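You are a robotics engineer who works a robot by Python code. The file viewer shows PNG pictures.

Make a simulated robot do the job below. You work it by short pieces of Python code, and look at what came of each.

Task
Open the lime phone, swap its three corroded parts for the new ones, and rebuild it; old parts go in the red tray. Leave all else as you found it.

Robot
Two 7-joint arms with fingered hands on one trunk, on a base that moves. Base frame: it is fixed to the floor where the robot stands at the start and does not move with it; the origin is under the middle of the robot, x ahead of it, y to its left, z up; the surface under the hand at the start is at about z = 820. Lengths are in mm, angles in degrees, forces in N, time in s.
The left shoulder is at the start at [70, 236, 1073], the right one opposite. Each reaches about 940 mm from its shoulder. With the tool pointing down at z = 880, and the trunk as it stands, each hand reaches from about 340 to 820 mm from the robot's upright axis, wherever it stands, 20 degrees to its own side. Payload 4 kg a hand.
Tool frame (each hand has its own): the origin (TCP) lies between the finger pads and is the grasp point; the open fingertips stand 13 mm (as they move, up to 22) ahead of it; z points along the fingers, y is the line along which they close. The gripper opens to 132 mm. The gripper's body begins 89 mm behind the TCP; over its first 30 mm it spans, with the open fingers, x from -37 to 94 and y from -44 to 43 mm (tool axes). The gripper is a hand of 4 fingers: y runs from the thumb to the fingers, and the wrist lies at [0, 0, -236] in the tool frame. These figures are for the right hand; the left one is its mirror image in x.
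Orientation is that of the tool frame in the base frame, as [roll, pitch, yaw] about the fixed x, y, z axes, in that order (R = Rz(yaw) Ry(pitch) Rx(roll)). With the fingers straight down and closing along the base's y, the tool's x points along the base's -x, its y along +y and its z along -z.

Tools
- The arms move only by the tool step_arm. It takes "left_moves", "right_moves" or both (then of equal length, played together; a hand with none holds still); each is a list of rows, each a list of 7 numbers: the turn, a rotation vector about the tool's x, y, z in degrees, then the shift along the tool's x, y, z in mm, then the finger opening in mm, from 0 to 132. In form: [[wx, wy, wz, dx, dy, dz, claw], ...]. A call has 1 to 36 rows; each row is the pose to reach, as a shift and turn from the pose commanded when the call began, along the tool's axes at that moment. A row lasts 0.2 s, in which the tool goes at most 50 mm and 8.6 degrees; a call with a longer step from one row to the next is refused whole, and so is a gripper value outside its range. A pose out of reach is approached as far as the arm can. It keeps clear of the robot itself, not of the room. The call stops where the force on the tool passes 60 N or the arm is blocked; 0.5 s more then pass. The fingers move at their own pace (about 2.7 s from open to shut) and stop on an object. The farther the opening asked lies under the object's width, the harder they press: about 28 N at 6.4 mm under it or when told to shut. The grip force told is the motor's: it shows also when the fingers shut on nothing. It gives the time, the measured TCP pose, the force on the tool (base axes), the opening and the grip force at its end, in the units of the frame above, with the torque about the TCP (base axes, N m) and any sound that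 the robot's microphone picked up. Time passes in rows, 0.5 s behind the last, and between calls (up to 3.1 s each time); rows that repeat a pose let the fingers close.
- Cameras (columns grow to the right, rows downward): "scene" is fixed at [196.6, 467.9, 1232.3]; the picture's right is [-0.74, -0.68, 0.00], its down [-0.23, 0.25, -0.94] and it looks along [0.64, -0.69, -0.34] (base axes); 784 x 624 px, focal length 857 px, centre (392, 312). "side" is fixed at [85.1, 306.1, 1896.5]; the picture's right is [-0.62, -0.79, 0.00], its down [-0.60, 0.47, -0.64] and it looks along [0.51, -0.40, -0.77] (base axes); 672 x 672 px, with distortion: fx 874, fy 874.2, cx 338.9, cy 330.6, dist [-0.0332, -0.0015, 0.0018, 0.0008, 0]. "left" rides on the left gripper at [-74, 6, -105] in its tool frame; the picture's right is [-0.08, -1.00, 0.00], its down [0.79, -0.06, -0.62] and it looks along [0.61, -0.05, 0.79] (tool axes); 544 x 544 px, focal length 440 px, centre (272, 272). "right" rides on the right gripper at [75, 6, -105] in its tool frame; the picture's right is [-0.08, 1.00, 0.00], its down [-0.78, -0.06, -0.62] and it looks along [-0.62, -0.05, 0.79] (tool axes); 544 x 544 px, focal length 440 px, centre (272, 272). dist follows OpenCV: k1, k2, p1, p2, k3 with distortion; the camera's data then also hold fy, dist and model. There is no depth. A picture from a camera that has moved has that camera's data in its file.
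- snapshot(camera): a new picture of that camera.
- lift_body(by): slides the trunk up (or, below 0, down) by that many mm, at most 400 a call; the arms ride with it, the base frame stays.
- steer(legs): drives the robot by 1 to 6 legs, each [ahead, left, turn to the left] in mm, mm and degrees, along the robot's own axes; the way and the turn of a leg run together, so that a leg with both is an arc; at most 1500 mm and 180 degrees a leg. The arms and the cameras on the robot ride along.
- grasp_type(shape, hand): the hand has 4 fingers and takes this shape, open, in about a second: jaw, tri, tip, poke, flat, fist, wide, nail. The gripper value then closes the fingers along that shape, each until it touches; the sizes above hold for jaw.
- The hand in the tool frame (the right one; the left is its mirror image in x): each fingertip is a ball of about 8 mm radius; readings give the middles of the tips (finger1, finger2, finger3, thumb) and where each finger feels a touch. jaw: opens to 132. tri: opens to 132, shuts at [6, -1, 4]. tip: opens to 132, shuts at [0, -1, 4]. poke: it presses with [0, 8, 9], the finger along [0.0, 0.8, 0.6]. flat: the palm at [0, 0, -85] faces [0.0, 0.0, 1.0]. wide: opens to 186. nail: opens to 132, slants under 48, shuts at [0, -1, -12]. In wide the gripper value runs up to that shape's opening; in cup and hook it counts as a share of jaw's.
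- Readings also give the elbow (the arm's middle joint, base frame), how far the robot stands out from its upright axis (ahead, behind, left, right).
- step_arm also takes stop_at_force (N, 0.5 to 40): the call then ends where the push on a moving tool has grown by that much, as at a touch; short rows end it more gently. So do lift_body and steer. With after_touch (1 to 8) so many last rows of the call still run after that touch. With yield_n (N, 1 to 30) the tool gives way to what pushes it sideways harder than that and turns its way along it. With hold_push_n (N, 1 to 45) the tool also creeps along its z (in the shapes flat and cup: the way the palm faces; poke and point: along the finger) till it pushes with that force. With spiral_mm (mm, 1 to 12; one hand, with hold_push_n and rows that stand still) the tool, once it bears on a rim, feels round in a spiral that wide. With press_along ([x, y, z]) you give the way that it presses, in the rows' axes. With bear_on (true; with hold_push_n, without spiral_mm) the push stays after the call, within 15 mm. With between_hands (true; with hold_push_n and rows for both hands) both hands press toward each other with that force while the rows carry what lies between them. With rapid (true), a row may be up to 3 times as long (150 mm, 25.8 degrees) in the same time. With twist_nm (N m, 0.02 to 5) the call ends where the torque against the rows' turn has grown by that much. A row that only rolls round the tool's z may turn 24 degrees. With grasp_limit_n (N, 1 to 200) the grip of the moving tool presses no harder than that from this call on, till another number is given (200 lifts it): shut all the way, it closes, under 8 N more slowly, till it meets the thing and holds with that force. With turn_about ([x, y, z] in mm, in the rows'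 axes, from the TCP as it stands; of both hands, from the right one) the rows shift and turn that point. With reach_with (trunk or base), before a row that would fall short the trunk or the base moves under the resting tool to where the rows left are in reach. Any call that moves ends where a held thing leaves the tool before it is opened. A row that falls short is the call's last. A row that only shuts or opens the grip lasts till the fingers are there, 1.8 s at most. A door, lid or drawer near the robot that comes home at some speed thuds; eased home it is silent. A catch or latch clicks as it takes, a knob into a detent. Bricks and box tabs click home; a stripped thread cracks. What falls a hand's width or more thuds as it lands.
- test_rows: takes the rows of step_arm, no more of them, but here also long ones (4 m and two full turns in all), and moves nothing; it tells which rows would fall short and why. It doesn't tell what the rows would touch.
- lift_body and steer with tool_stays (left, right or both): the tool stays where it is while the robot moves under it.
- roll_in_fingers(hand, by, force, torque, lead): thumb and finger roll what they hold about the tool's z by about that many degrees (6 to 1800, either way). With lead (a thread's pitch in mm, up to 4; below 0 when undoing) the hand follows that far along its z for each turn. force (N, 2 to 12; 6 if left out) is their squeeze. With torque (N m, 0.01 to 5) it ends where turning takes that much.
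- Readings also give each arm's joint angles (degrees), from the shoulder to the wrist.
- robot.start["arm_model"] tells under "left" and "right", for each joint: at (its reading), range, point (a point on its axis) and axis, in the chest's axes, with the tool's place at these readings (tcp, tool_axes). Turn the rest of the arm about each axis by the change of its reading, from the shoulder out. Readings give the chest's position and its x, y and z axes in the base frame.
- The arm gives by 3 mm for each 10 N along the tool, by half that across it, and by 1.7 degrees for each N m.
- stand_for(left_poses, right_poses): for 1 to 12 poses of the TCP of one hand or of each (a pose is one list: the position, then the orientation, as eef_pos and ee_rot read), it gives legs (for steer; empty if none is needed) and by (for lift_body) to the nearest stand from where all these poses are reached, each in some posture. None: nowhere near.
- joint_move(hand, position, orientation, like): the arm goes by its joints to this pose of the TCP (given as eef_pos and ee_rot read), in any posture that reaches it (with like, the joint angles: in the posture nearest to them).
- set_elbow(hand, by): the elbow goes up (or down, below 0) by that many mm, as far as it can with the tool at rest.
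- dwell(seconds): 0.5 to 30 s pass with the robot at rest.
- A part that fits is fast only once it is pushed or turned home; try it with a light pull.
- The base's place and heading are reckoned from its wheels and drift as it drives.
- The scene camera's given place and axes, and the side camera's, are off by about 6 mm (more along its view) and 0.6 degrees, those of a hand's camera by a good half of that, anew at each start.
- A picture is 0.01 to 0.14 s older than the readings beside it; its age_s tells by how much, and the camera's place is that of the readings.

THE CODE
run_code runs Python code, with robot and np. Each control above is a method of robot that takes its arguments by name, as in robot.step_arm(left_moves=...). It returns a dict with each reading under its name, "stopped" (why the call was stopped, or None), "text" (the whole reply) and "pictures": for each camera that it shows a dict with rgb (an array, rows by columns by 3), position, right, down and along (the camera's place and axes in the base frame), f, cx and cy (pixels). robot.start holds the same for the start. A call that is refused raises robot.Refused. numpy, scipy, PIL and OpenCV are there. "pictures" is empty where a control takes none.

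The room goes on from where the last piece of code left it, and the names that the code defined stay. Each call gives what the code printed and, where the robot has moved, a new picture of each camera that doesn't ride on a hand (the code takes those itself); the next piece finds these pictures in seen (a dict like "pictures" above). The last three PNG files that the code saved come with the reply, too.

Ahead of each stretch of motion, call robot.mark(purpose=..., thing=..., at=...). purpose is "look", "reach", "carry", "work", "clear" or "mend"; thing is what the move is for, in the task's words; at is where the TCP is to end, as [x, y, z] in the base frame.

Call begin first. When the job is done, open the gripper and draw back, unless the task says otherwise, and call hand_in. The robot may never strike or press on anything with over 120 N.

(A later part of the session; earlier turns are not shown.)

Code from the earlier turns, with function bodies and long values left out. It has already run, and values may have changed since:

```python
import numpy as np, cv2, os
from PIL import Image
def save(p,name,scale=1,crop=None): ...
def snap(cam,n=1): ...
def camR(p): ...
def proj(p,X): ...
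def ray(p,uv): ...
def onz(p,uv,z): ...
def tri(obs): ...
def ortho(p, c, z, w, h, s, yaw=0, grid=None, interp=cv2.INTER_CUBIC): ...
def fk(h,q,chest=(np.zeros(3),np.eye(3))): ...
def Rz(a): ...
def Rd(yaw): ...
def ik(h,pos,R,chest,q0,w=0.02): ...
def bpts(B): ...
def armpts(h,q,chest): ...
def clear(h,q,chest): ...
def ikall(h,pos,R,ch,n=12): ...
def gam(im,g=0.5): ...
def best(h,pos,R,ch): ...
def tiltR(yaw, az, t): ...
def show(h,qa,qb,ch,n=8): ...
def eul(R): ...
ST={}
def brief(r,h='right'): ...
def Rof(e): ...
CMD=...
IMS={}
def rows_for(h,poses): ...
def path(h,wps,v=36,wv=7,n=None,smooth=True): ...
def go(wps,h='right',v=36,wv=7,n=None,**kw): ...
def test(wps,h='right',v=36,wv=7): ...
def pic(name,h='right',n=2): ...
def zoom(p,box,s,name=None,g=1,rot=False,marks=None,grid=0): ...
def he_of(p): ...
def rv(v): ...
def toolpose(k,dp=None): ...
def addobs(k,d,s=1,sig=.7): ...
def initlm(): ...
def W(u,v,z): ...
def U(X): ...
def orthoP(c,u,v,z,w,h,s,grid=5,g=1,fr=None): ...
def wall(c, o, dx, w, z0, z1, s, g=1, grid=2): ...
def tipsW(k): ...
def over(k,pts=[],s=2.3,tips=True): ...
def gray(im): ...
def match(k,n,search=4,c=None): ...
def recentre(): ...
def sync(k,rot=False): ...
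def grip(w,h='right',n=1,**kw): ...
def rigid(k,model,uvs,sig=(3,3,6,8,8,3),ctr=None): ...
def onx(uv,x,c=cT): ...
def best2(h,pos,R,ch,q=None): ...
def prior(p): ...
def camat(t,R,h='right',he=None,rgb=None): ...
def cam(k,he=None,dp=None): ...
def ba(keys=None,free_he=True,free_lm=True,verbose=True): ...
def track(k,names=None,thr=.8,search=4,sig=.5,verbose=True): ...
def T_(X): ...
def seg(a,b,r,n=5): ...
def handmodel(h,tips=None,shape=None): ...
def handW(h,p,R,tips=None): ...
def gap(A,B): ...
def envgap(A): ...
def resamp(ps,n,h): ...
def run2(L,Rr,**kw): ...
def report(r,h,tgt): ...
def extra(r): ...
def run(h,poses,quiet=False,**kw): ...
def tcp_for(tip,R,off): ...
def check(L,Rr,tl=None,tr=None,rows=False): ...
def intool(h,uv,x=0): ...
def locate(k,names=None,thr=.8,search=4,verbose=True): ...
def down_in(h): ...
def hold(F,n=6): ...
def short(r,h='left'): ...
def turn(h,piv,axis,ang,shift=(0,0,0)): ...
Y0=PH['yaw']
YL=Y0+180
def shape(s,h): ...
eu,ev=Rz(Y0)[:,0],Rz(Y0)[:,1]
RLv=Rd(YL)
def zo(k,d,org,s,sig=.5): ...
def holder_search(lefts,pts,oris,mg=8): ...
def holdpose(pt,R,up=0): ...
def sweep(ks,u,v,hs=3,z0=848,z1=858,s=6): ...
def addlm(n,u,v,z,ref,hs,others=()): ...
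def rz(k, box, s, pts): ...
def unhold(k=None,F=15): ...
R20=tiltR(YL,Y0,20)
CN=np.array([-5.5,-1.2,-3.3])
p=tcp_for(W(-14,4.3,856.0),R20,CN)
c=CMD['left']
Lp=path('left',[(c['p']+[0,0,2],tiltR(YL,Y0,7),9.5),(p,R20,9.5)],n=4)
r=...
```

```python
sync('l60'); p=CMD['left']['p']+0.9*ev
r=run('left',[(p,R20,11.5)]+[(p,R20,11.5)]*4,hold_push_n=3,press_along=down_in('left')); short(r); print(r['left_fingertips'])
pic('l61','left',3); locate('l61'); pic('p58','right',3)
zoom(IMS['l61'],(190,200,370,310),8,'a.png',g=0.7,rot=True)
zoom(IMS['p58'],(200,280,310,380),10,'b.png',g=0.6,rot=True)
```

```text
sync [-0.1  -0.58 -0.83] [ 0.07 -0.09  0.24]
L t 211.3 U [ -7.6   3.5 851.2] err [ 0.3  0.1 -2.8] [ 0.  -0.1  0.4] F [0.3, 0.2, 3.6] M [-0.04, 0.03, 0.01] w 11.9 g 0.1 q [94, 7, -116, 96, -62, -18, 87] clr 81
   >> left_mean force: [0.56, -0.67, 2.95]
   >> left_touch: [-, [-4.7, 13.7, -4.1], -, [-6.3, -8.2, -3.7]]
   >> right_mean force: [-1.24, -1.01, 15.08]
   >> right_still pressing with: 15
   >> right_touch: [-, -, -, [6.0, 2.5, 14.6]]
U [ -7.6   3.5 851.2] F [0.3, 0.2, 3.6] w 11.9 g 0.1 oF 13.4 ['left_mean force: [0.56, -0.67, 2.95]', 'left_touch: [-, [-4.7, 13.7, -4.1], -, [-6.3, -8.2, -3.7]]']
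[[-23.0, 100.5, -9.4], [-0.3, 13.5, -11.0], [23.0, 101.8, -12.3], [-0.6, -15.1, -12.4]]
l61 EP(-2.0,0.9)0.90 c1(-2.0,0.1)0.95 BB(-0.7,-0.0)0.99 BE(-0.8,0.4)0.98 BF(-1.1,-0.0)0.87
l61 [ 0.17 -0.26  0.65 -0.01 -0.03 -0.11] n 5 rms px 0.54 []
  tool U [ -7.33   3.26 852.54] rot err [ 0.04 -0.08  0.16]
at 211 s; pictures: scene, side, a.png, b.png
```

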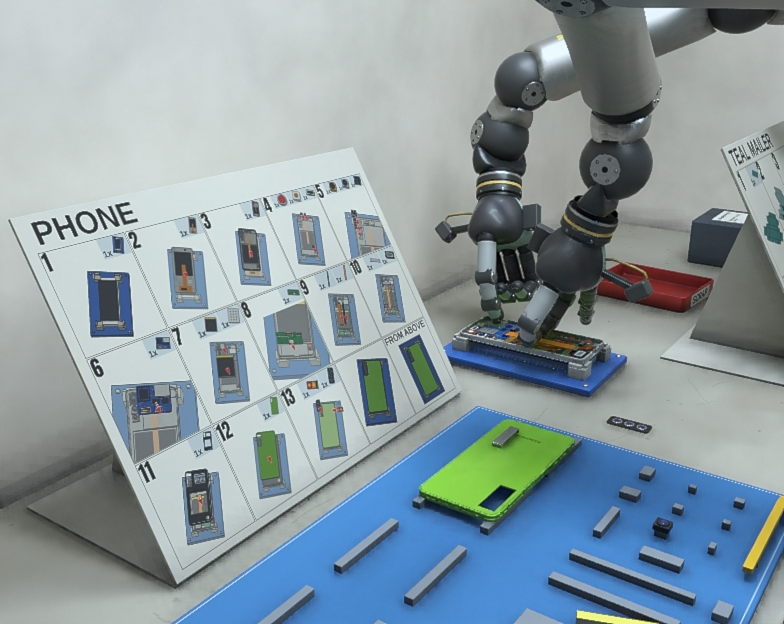

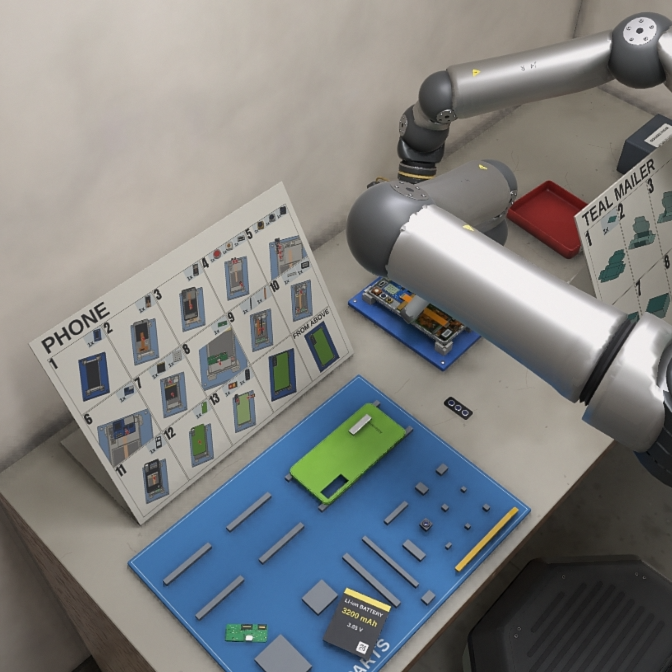

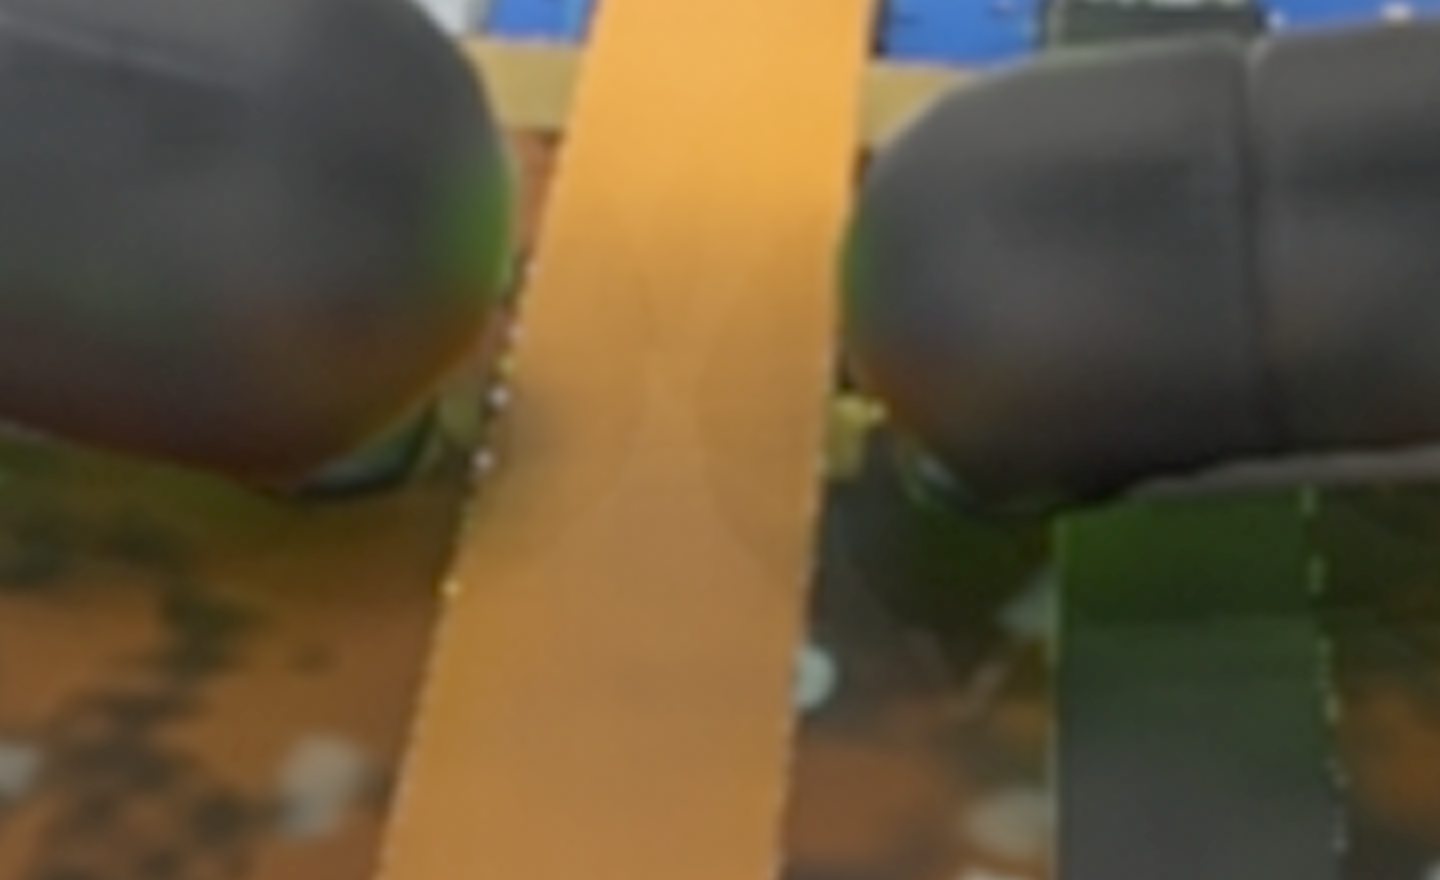

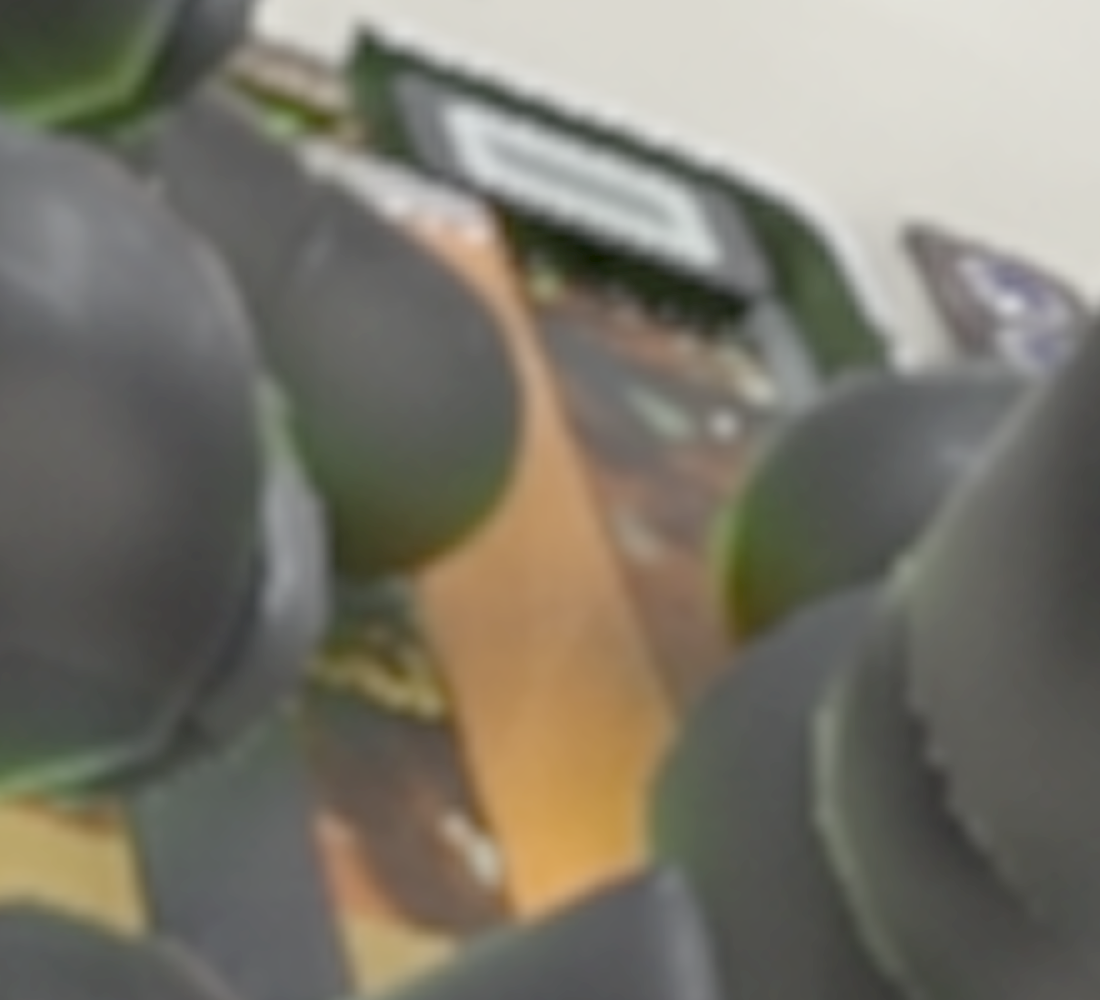

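```python
sync('l61'); p=CMD['left']['p'].copy()
r=run('left',[(p,R20,0)]*4,hold_push_n=3,press_along=down_in('left'),grasp_limit_n=7); short(r); print(r['left_fingertips'])
pic('l62','left',3); locate('l62'); sync('l62'); p=CMD['left']['p'].copy()
robot.mark(purpose='work',thing='pull the orange flex cable off',at=[float(x) for x in p+[0,0,5]])
r=run('left',[(p+[0,0,k],R20,0) for k in (2,4,5)]); short(r); print(r['left_fingertips'])
pic('l63','left',3); locate('l63'); pic('p59','right',3)
zoom(IMS['l62'],(190,200,370,310),8,'a.png',g=0.7,rot=True)
zoom(IMS['p59'],(200,280,310,380),10,'b.png',g=0.6,rot=True)
zoom(IMS['l63'],(130,0,430,380),3,'c.png',g=0.8,rot=True)
```

```text
sync [ 0.31 -0.17  1.34] [ 0.04 -0.08  0.16]
L t 213.2 U [ -7.7   3.7 850.9] err [-0.4  0.4 -1.6] [ 0.  -0.1  0.3] F [1.3, 0.2, 1.8] M [0.01, 0.05, 0.02] w 6.8 g 7.3 q [94, 7, -116, 96, -62, -18, 87] clr 81
   >> left_mean force: [0.76, 0.31, 2.45]
   >> left_touch: [-, [-3.8, 6.4, -3.1], -, [-4.8, -6.0, -3.8]]
   >> right_mean force: [-1.2, -1.08, 16.07]
   >> right_still pressing with: 15
   >> right_touch: [-, -, -, [5.6, 3.3, 14.6]]
U [ -7.7   3.7 850.9] F [1.3, 0.2, 1.8] w 6.8 g 7.3 oF 15.8 ['left_mean force: [0.76, 0.31, 2.45]', 'left_touch: [-, [-3.8, 6.4, -3.1], -, [-4.8, -6.0, -3.8]]']
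[[-22.4, 83.9, 1.6], [-0.4, 11.2, -11.4], [22.6, 85.6, 1.0], [0.0, -13.4, -13.0]]
l62 EP(-2.1,-0.1)0.92 c1(-2.2,0.0)0.95 BB(-0.7,-0.1)0.98 BE(-0.9,0.3)0.98 BF(-1.1,-0.1)0.85
l62 [ 0.18 -0.16  0.7   0.03 -0.03 -0.02] n 5 rms px 0.28 []
  tool U [ -7.38   3.6  852.31] rot err [ 0.1  -0.08  0.21]
sync [ 0.31 -0.04  1.41] [ 0.1  -0.08  0.21]
L t 214.5 U [ -7.2   3.5 854.9] err [ 0.2 -0.1 -2.4] [ 0.  -0.1  0.3] F [0.3, -0.5, 1.3] M [0.01, 0.01, 0.01] w 0.0 g 5.3 q [94, 7, -116, 96, -63, -18, 88] clr 80
   >> right_still pressing with: 15
   >> right_touch: [-, -, -, [5.4, 2.9, 14.5]]
   >> stopped in row 3 (left hand): the held thing left the tool; the commanded pose is now the measured one
U [ -7.2   3.5 854.9] F [0.3, -0.5, 1.3] w 0.0 g 5.3 oF 15.1 ['stopped in row 3 (left hand): the held thing left the tool; the commanded pose is now the measured one']
[[-23.3, 100.7, -9.9], [0.1, 6.3, -11.4], [22.9, 97.0, -6.5], [0.0, -9.3, -11.8]]
l63 EP(0.3,-1.3)0.91 c1(0.2,-0.4)0.95 BB(0.7,-0.5)0.98 BE(0.7,-0.5)0.98 BF(0.6,-0.5)0.89
l63 [-0.63  0.44 -0.02  0.03 -0.06  0.05] n 5 rms px 0.64 [('EP', 1.3)]
  tool U [ -8.35   4.11 855.45] rot err [ 0.04 -0.1   0.26]
at 215 s; pictures: scene, side, a.png, b.png, c.png
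```

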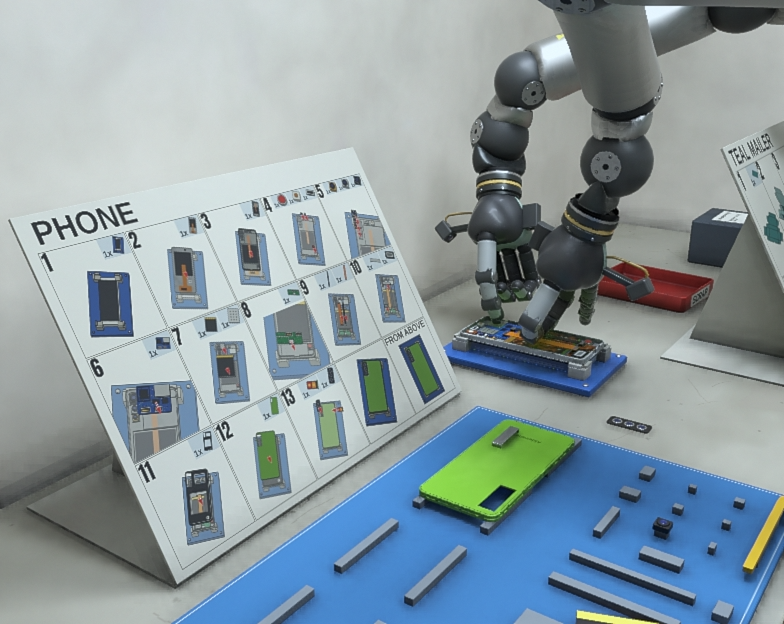

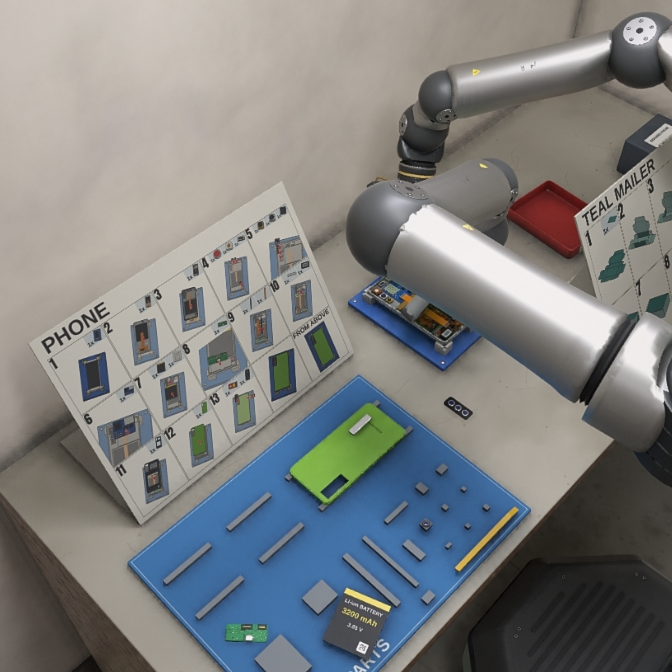

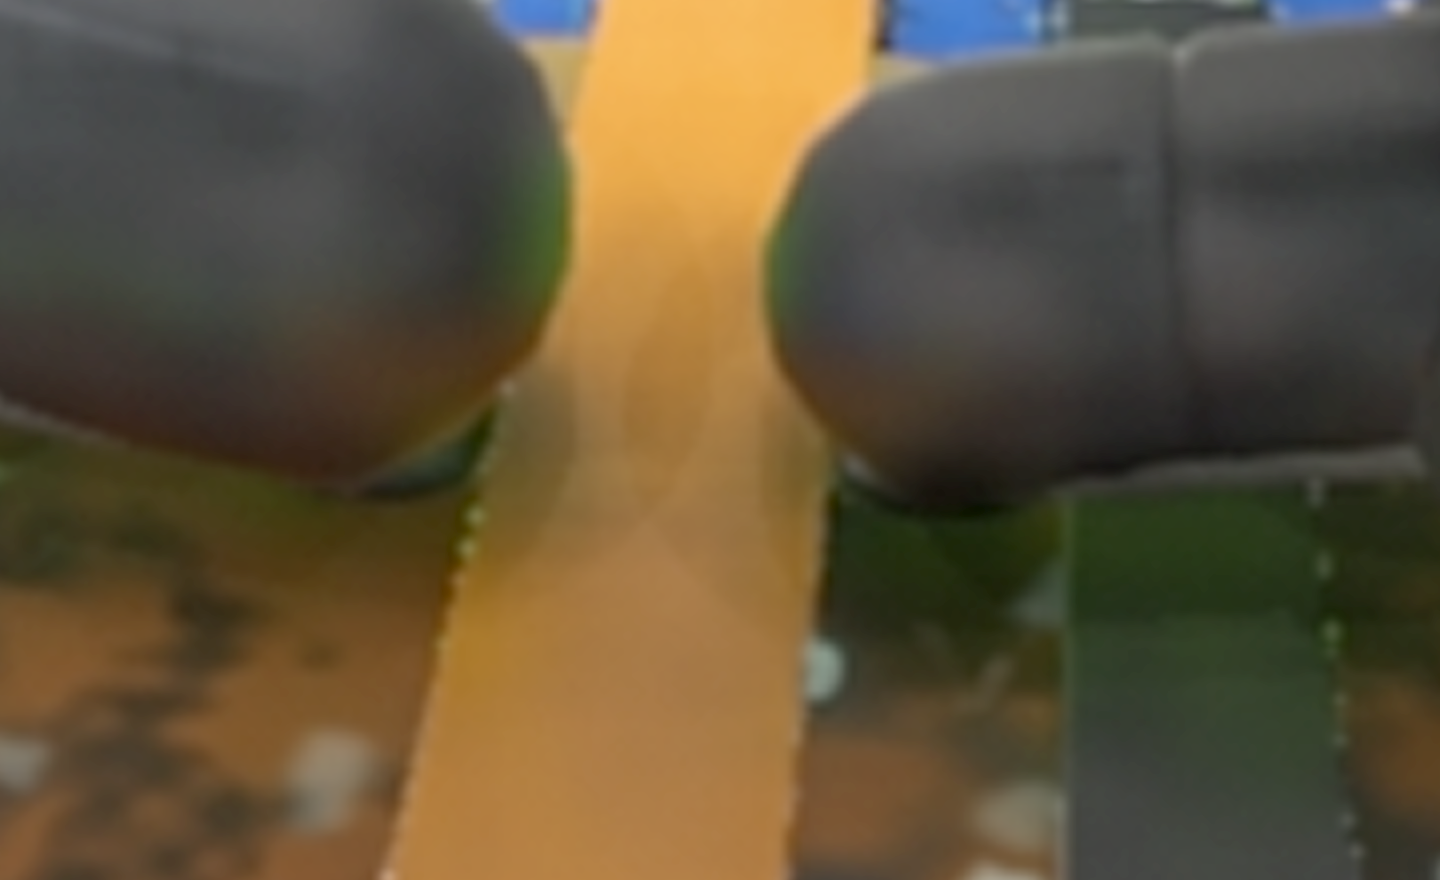

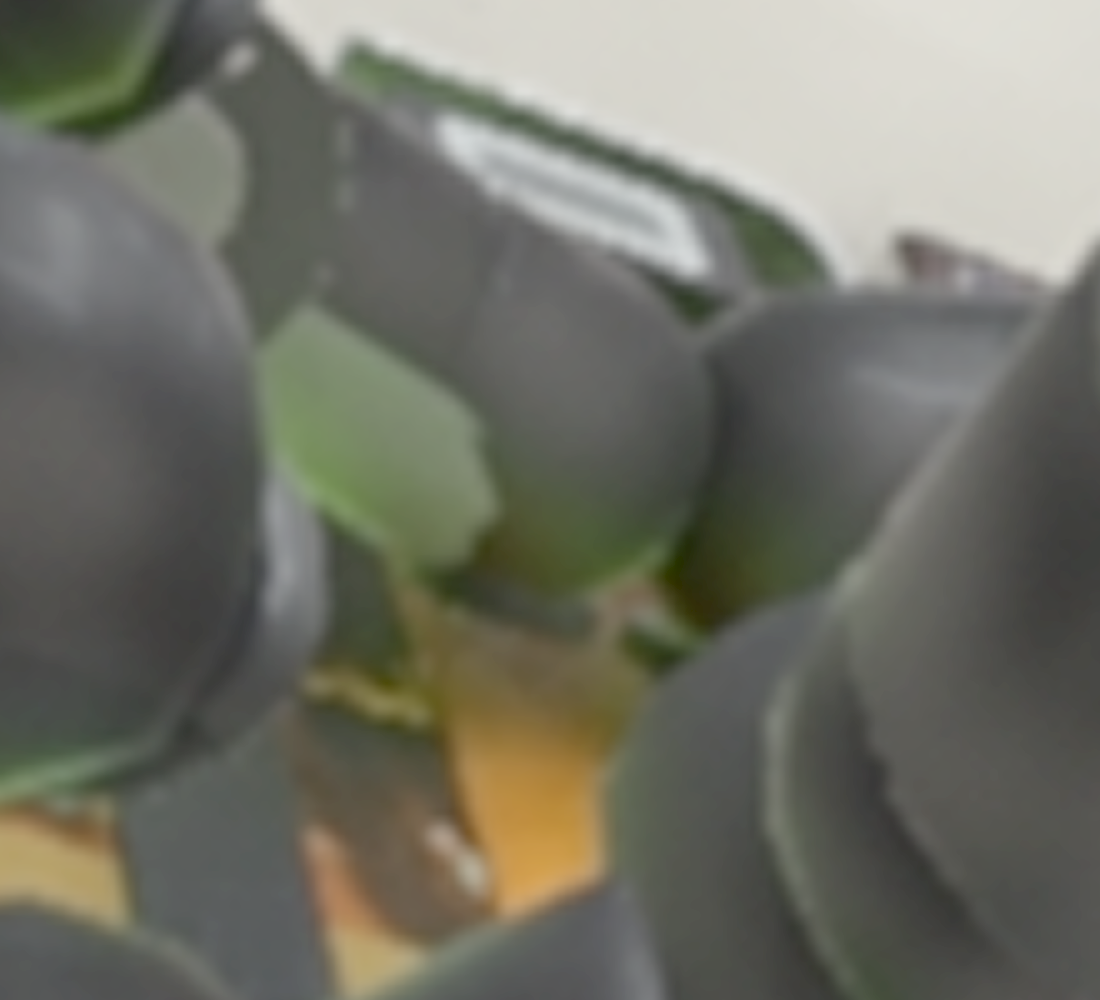

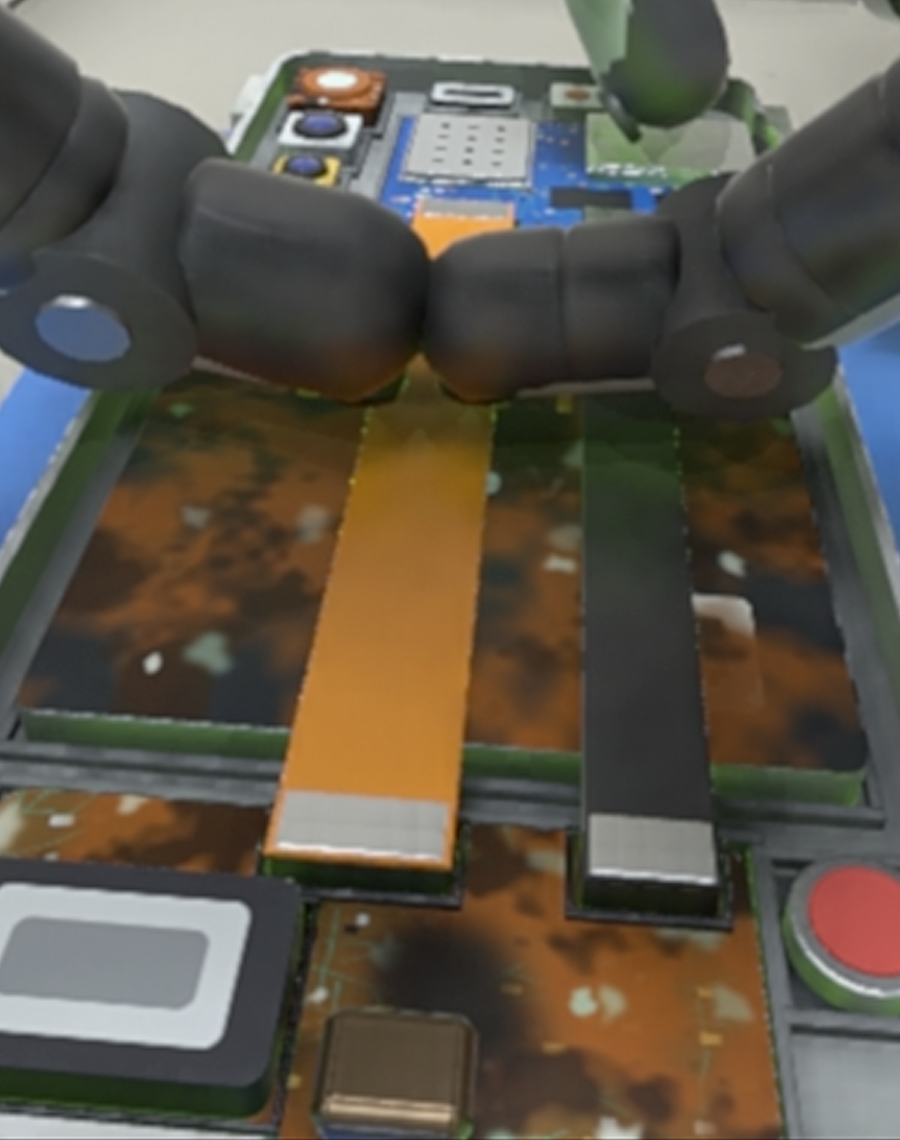

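```python
sync('l63'); c=CMD['left']
p=W(-7.5,3.3,853.6)
robot.mark(purpose='mend',thing='orange flex cable (nails slipped off)',at=[float(x) for x in p+[0,0,-1]])
r=run('left',[(c['p'],R20,10.5),(p,R20,10.5)],quiet=True)
r=run('left',[(p,R20,10.5)]*4,hold_push_n=3,press_along=down_in('left')); short(r)
p=CMD['left']['p'].copy()
r=run('left',[(p,R20,0)]*3,hold_push_n=3,press_along=down_in('left'),grasp_limit_n=15); short(r); print(r['left_fingertips'])
pic('l64','left',2); locate('l64',verbose=False); sync('l64'); p=CMD['left']['p'].copy()
robot.mark(purpose='work',thing='pull the orange flex cable off',at=[float(x) for x in p+[0,0,5]])
for k in (1.5,2.5,3.5,4.5,5.5):
    r=run('left',[(p+[0,0,k],R20,0)],quiet=True); print(k,'t',r['t'],end=' '); short(r)
    if r['stopped'] or 'heard' in r['text'] or r['left_width']<2: break
pic('l65','left',3); locate('l65',verbose=False)
zoom(IMS['l65'],(130,0,430,380),3,'c.png',g=0.8,rot=True)
```

```text
sync [-1.23  0.41  0.55] [ 0.04 -0.1   0.26]
L t 217.3 U [ -7.5   1.9 852.3] err [ 0.2 -1.3 -1.3] [-0.1 -0.1  0.4] F [0.6, -1.0, 2.3] M [-0.06, 0.01, -0.01] w 10.4 g 0.1 q [94, 7, -116, 96, -62, -18, 87] clr 81
   >> left_mean force: [0.16, -0.24, 2.42]
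   >> left_touch: [-, [-5.4, 14.0, -4.0], -, [-6.5, -7.4, -5.1]]
   >> right_mean force: [-1.3, -0.74, 15.79]
   >> right_still pressing with: 15
   >> right_touch: [-, -, -, [5.5, 2.7, 13.6]]
U [ -7.5   1.9 852.3] F [0.6, -1.0, 2.3] w 10.4 g 0.1 oF 16.2 ['left_mean force: [0.16, -0.24, 2.42]', 'left_touch: [-, [-5.4, 14.0, -4.0], -, [-6.5, -7.4, -5.1]]']
L t 219.0 U [ -7.6   2.5 852.6] err [-0.1  0.5  0.3] [ 0.  -0.1  0.3] F [0.1, -0.5, 1.9] M [-0.01, 0.01, 0.0] w 5.4 g 6.7 q [94, 7, -116, 96, -62, -18, 87] clr 81
   >> left_mean force: [0.19, -0.28, 2.21]
   >> left_touch: [-, [-4.3, 5.8, -2.7], -, [-4.7, -5.4, -3.9]]
   >> right_mean force: [-1.97, -0.62, 15.96]
   >> right_still pressing with: 15
   >> right_touch: [-, -, -, [6.2, 3.8, 14.5]]
U [ -7.6   2.5 852.6] F [0.1, -0.5, 1.9] w 5.4 g 6.7 oF 15.5 ['left_mean force: [0.19, -0.28, 2.21]', 'left_touch: [-, [-4.3, 5.8, -2.7], -, [-4.7, -5.4, -3.9]]']
[[-23.3, 86.1, 0.3], [-0.2, 10.5, -11.4], [23.3, 85.4, 2.1], [-0.2, -13.2, -12.1]]
sync [-0.5   0.76  0.23] [ 0.03 -0.04  0.09]
1.5 t 220.5 U [ -7.1   2.6 851. ] F [-1.8, 0.9, -2.1] w 5.3 g 10.6 oF 14.1 ['left_touch: [-, [-3.1, 4.5, -3.1], -, [-4.7, -7.4, -3.1]]']
2.5 t 221.2 U [ -8.1   3.  853.9] F [-2.1, 0.6, 0.2] w 5.1 g 14.7 oF 13.0 ['left_touch: [-, [-4.1, 4.6, -3.3], -, [-4.8, -6.7, -2.8]]', 'heard: pop']
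at 221 s; pictures: scene, side, c.png
```

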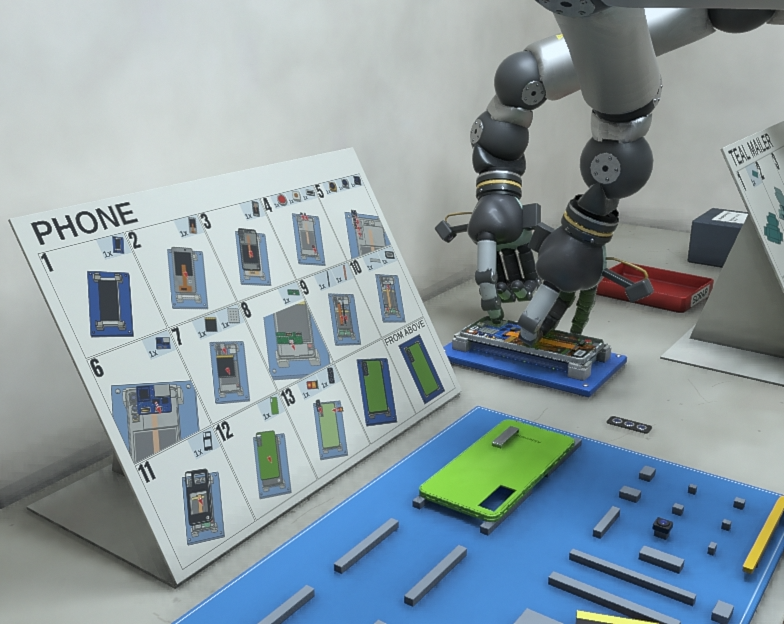

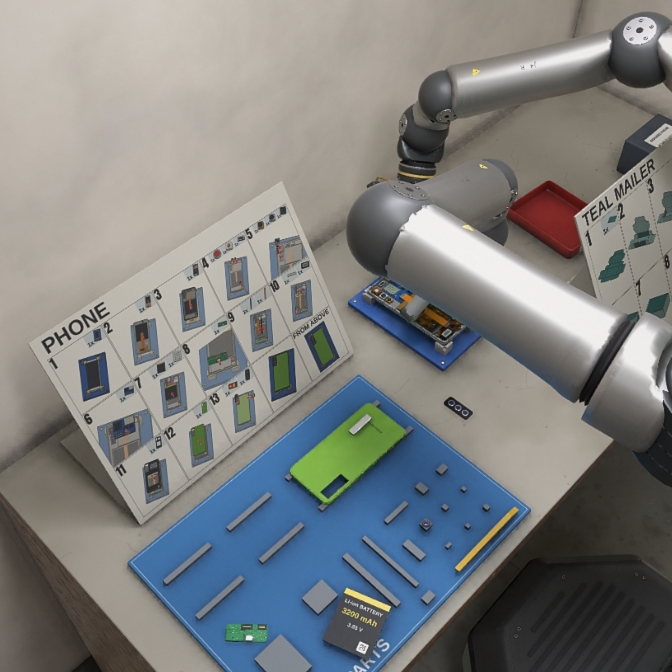

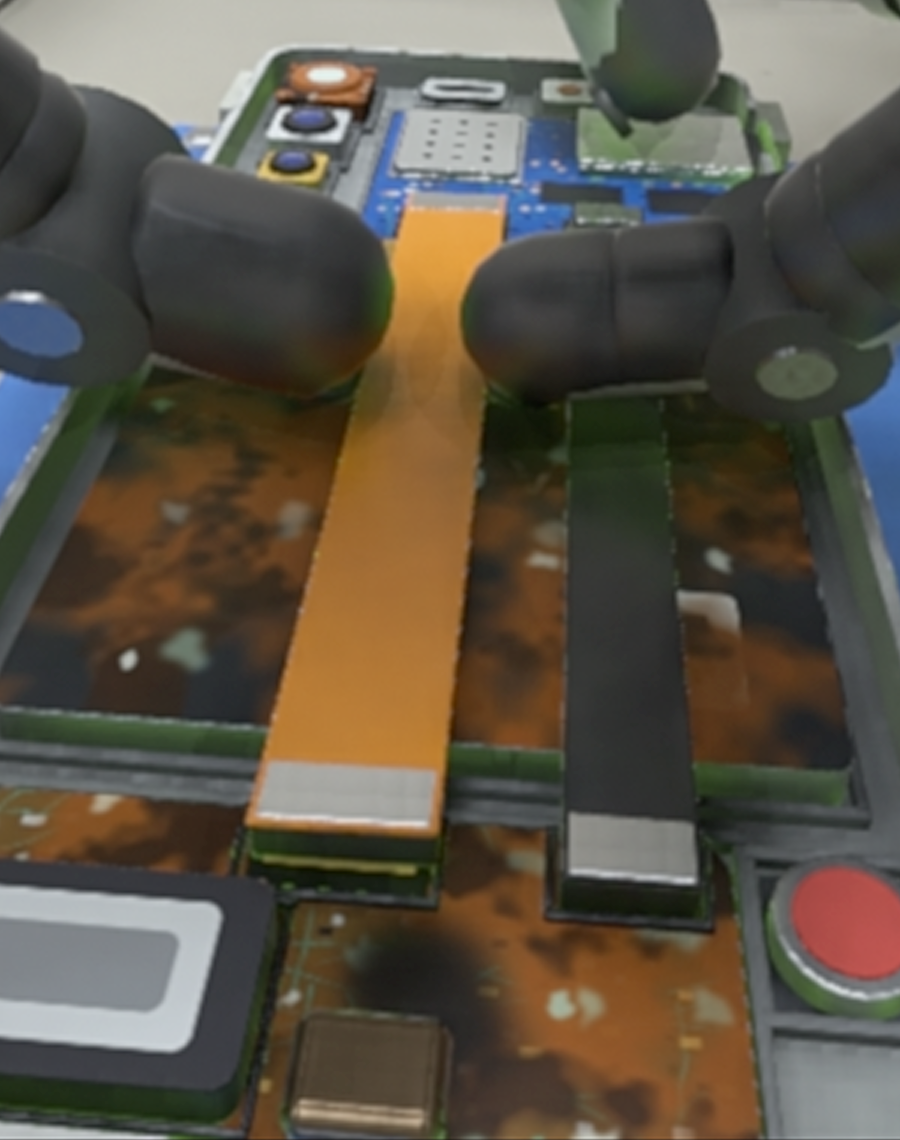

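```python
import inspect
p=pic('l66','left',3); zoom(p,(0,0,544,544),2,'a.png',g=.8)
p=pic('p60','right',3); zoom(p,(0,0,544,544),2,'b.png',g=.8)
s_,_=snap('side',3); zoom(s_,(0,0,672,672),1.6,'c.png')
print({k:ST[k] for k in ST if k.startswith('left')})
print(CMD['left'],U(CMD['left']['p']))
```

```text
{'left_eef_pos': [737.0, -380.7, 853.9], 'left_ee_rot': [180.0, -20.2, 9.1], 'left_contact_force': [-2.1, 0.6, 0.2], 'left_moment': [-0.01, -0.01, -0.03], 'left_width': 5.1, 'left_gripper_force': 14.7, 'left_shape': 'nail', 'left_fingertips': [[-23.3, 80.5, 2.3], [-0.2, 10.5, -11.4], [22.9, 83.7, 1.9], [-0.1, -12.9, -11.7]], 'left_joint angles': [94.5, 7.3, -116.5, 96.2, -63.0, -18.6, 88.0], 'left_elbow': [567.9, -155.6, 1277.1], 'left_mean force': [0.19, -0.28, 2.21], "left joints allow a turn about the tool's z of": [270.0, -90.0], 'left_touch': [None, [-4.1, 4.6, -3.3], None, [-4.8, -6.7, -2.8]]}
{'p': array([ 737.1 , -380.44,  855.33]), 'R': array([[ 0.93,  0.15,  0.34],
       [ 0.14, -0.99,  0.05],
       [ 0.34, -0.  , -0.94]]), 'w': 0} [ -7.94   3.29 855.33]
at 221 s; pictures: a.png, b.png, c.png
```

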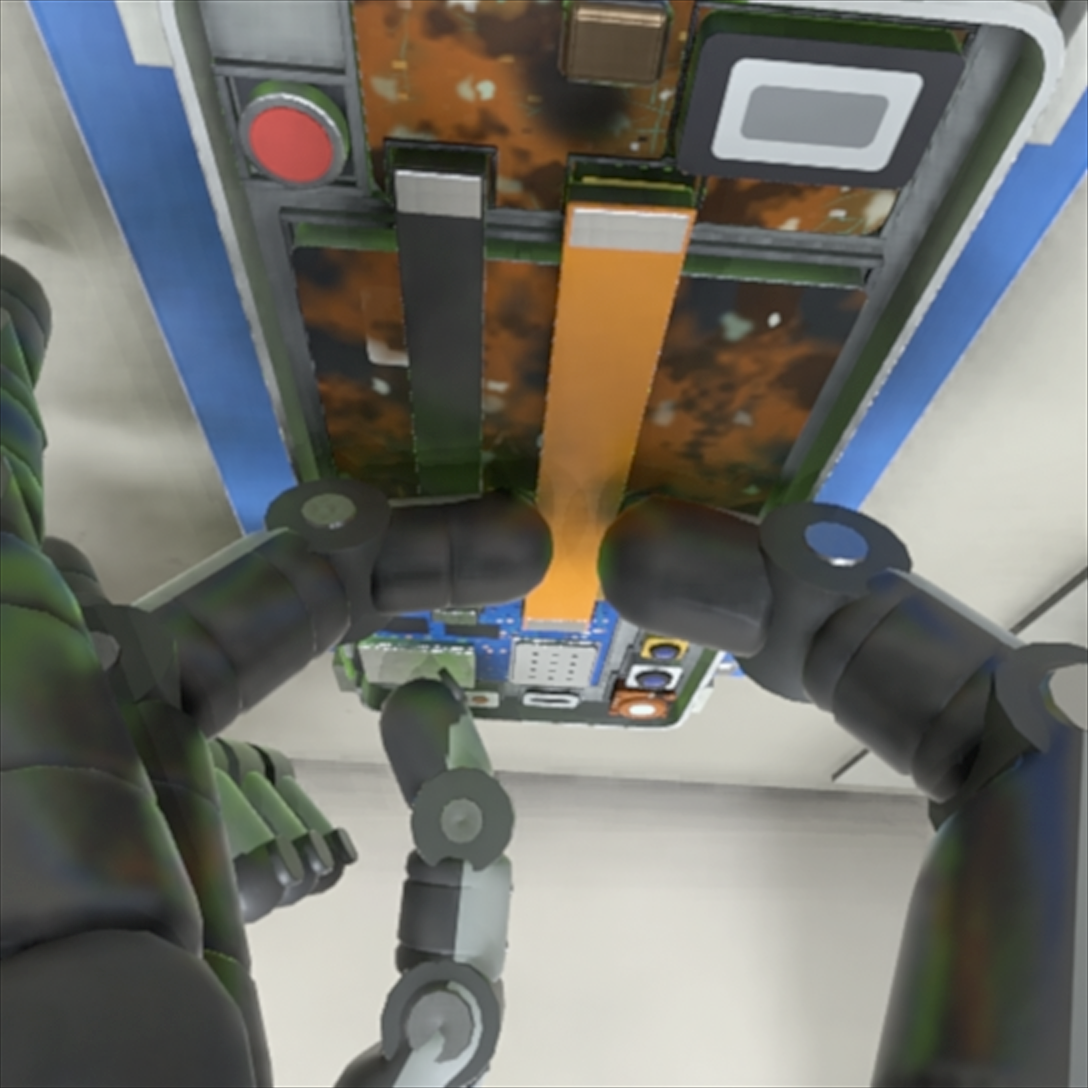

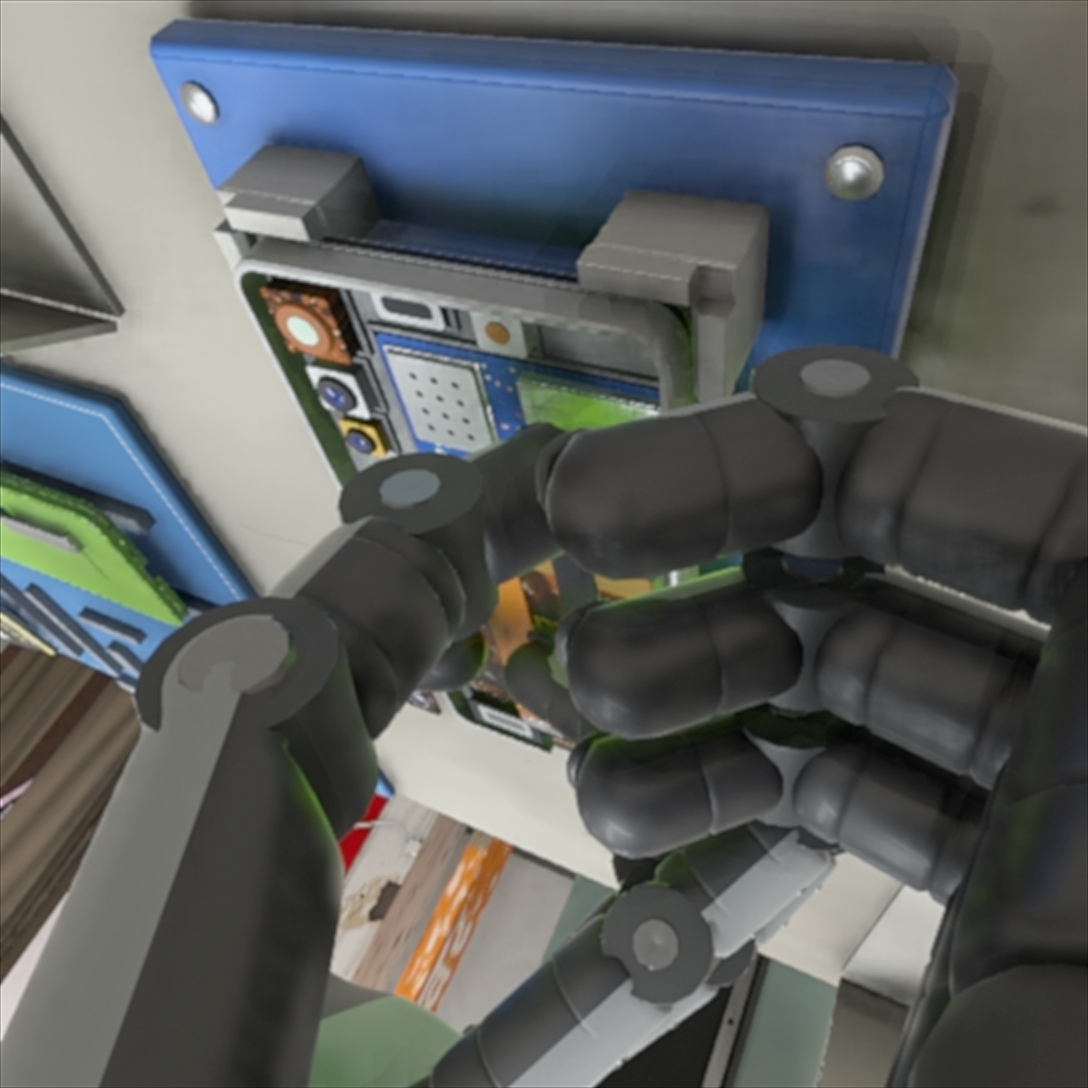

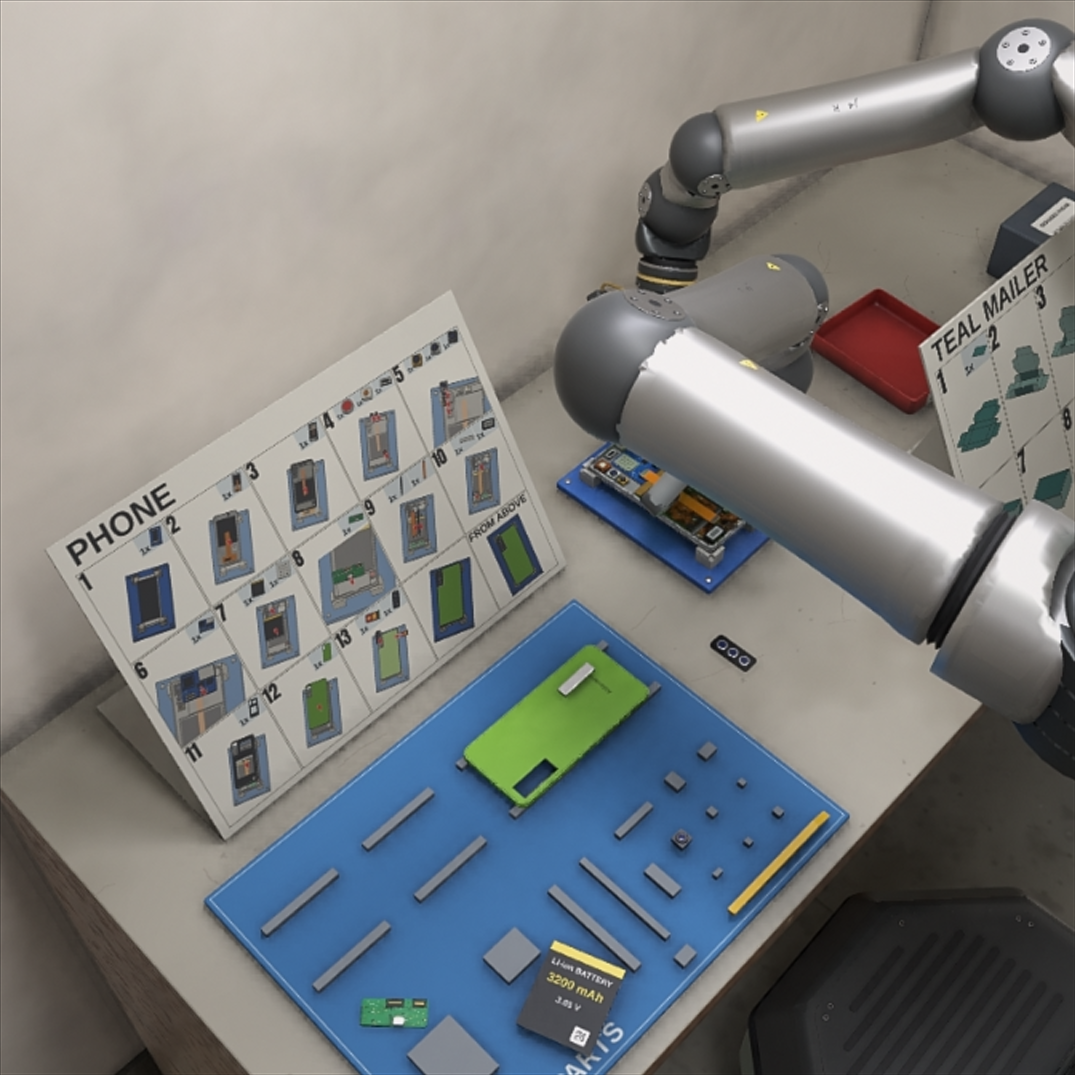

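```python
im=orthoP(s_,-170,330,834,460,420,2.2,grid=20); Image.fromarray(im).save('a.png')
for uv in [(575/1.6,600/1.6),(206/1.6,902/1.6),(849/1.6,817/1.6)]: print(U(onz(s_,uv,827)).round(1))
RB20=tiltR(Y0+270,Y0+90,20)
print(np.round(RB20@R20.T,2))
def nailpt(h='left'): return U(CMD[h]['p']+CMD[h]['R']@np.array(CN))
print('nail now',nailpt(), CN)
pO2=tcp_for(W(-80,302,846),RB20,CN)
c=CMD['left']
Lp=path('left',[(c['p']+[0,0,35],None),(W(-45,120,893),None),(pO2+[0,0,25],RB20),(pO2+[0,0,4],RB20)])
Rp=[(CMD['right']['p'],CMD['right']['R'],0)]
check(Lp,Rp,rows=True)
print([round(envgap(handW('left',a[0],a[1]))) for a in Lp])
```

```text
[-17.1 169.3 827. ]
[ -4.7 604.8 827. ]
[-343.5  181.1  827. ]
[[ 0. -1.  0.]
 [ 1.  0.  0.]
 [ 0.  0.  1.]]
nail now [-14.24   4.49 856.55] [-5.5 -1.2 -3.3]
rows 20 hand gap min 10 end 210 env L 19 R 124
['every row is in reach']
[90, 93, 98, 87, 87, 91, 79, 61, 45, 36, 32, 29, 27, 27, 27, 28, 30, 29, 23, 19]
at 221 s; pictures: scene, side, a.png
```

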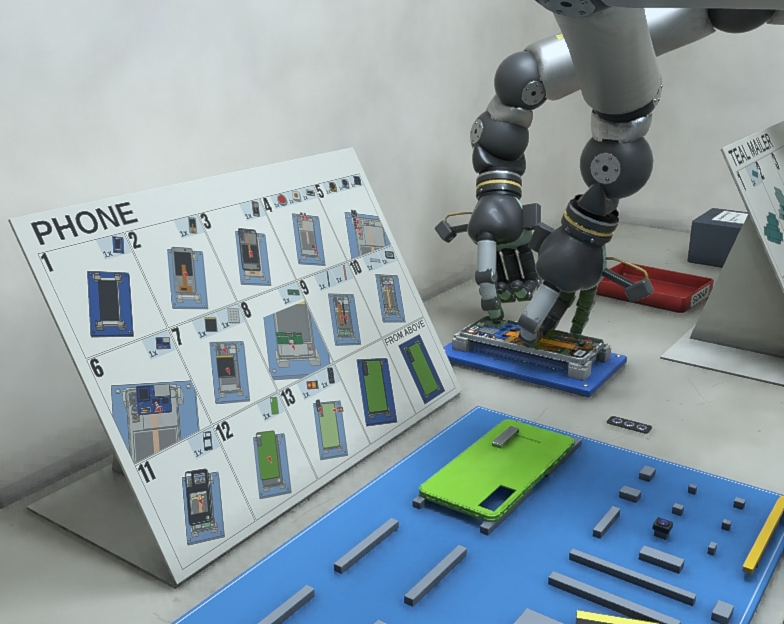

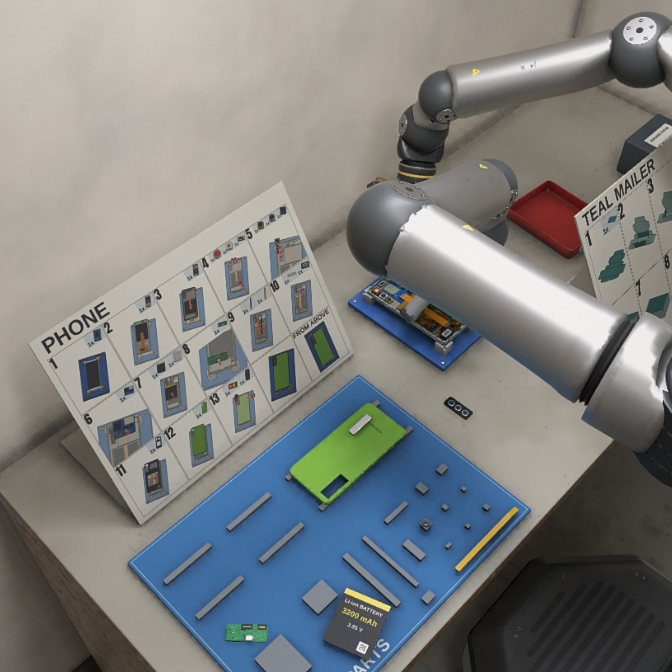

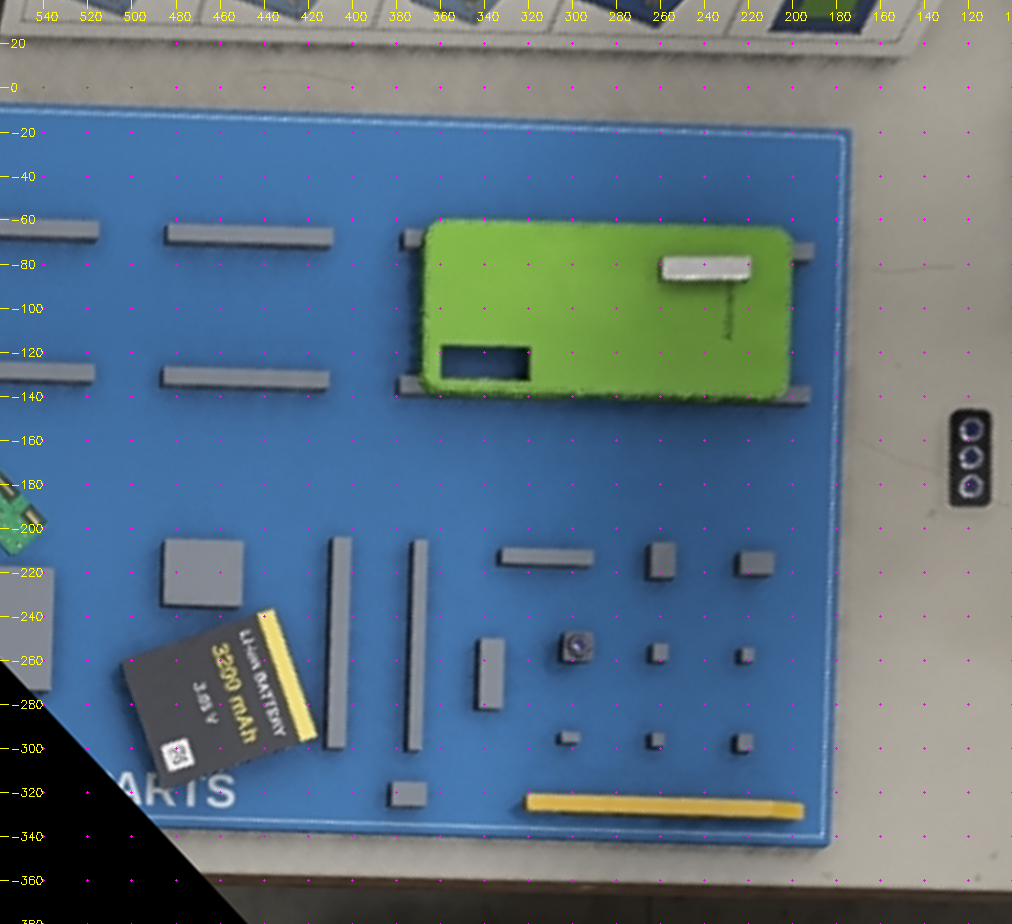

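```python
pO2=tcp_for(W(-85,304,845),RB20,CN)
robot.mark(purpose='carry',thing='orange flex cable',at=pO2.round(0).tolist())
c=CMD['left']; p0=c['p'].copy()
r=run('left',[(p0+[0,0,d],c['R'],0) for d in (1,2.5,4,6)],quiet=True,grasp_limit_n=8); short(r)
p=pic('l67','left',2); zoom(p,(120,40,420,340),3.4,'a.png',g=.8)
print(r['left_fingertips'])
```

```text
U [ -7.6   2.4 859. ] F [-0.6, -0.3, -0.1] w 5.2 g 3.7 oF 12.1 ['left_touch: [-, [-3.7, 4.7, -2.9], -, [-4.8, -5.9, -3.0]]']
[[-23.2, 85.8, 0.0], [-0.3, 9.5, -10.7], [23.3, 88.8, -0.5], [-0.1, -12.9, -11.7]]
at 222 s; pictures: scene, side, a.png
```

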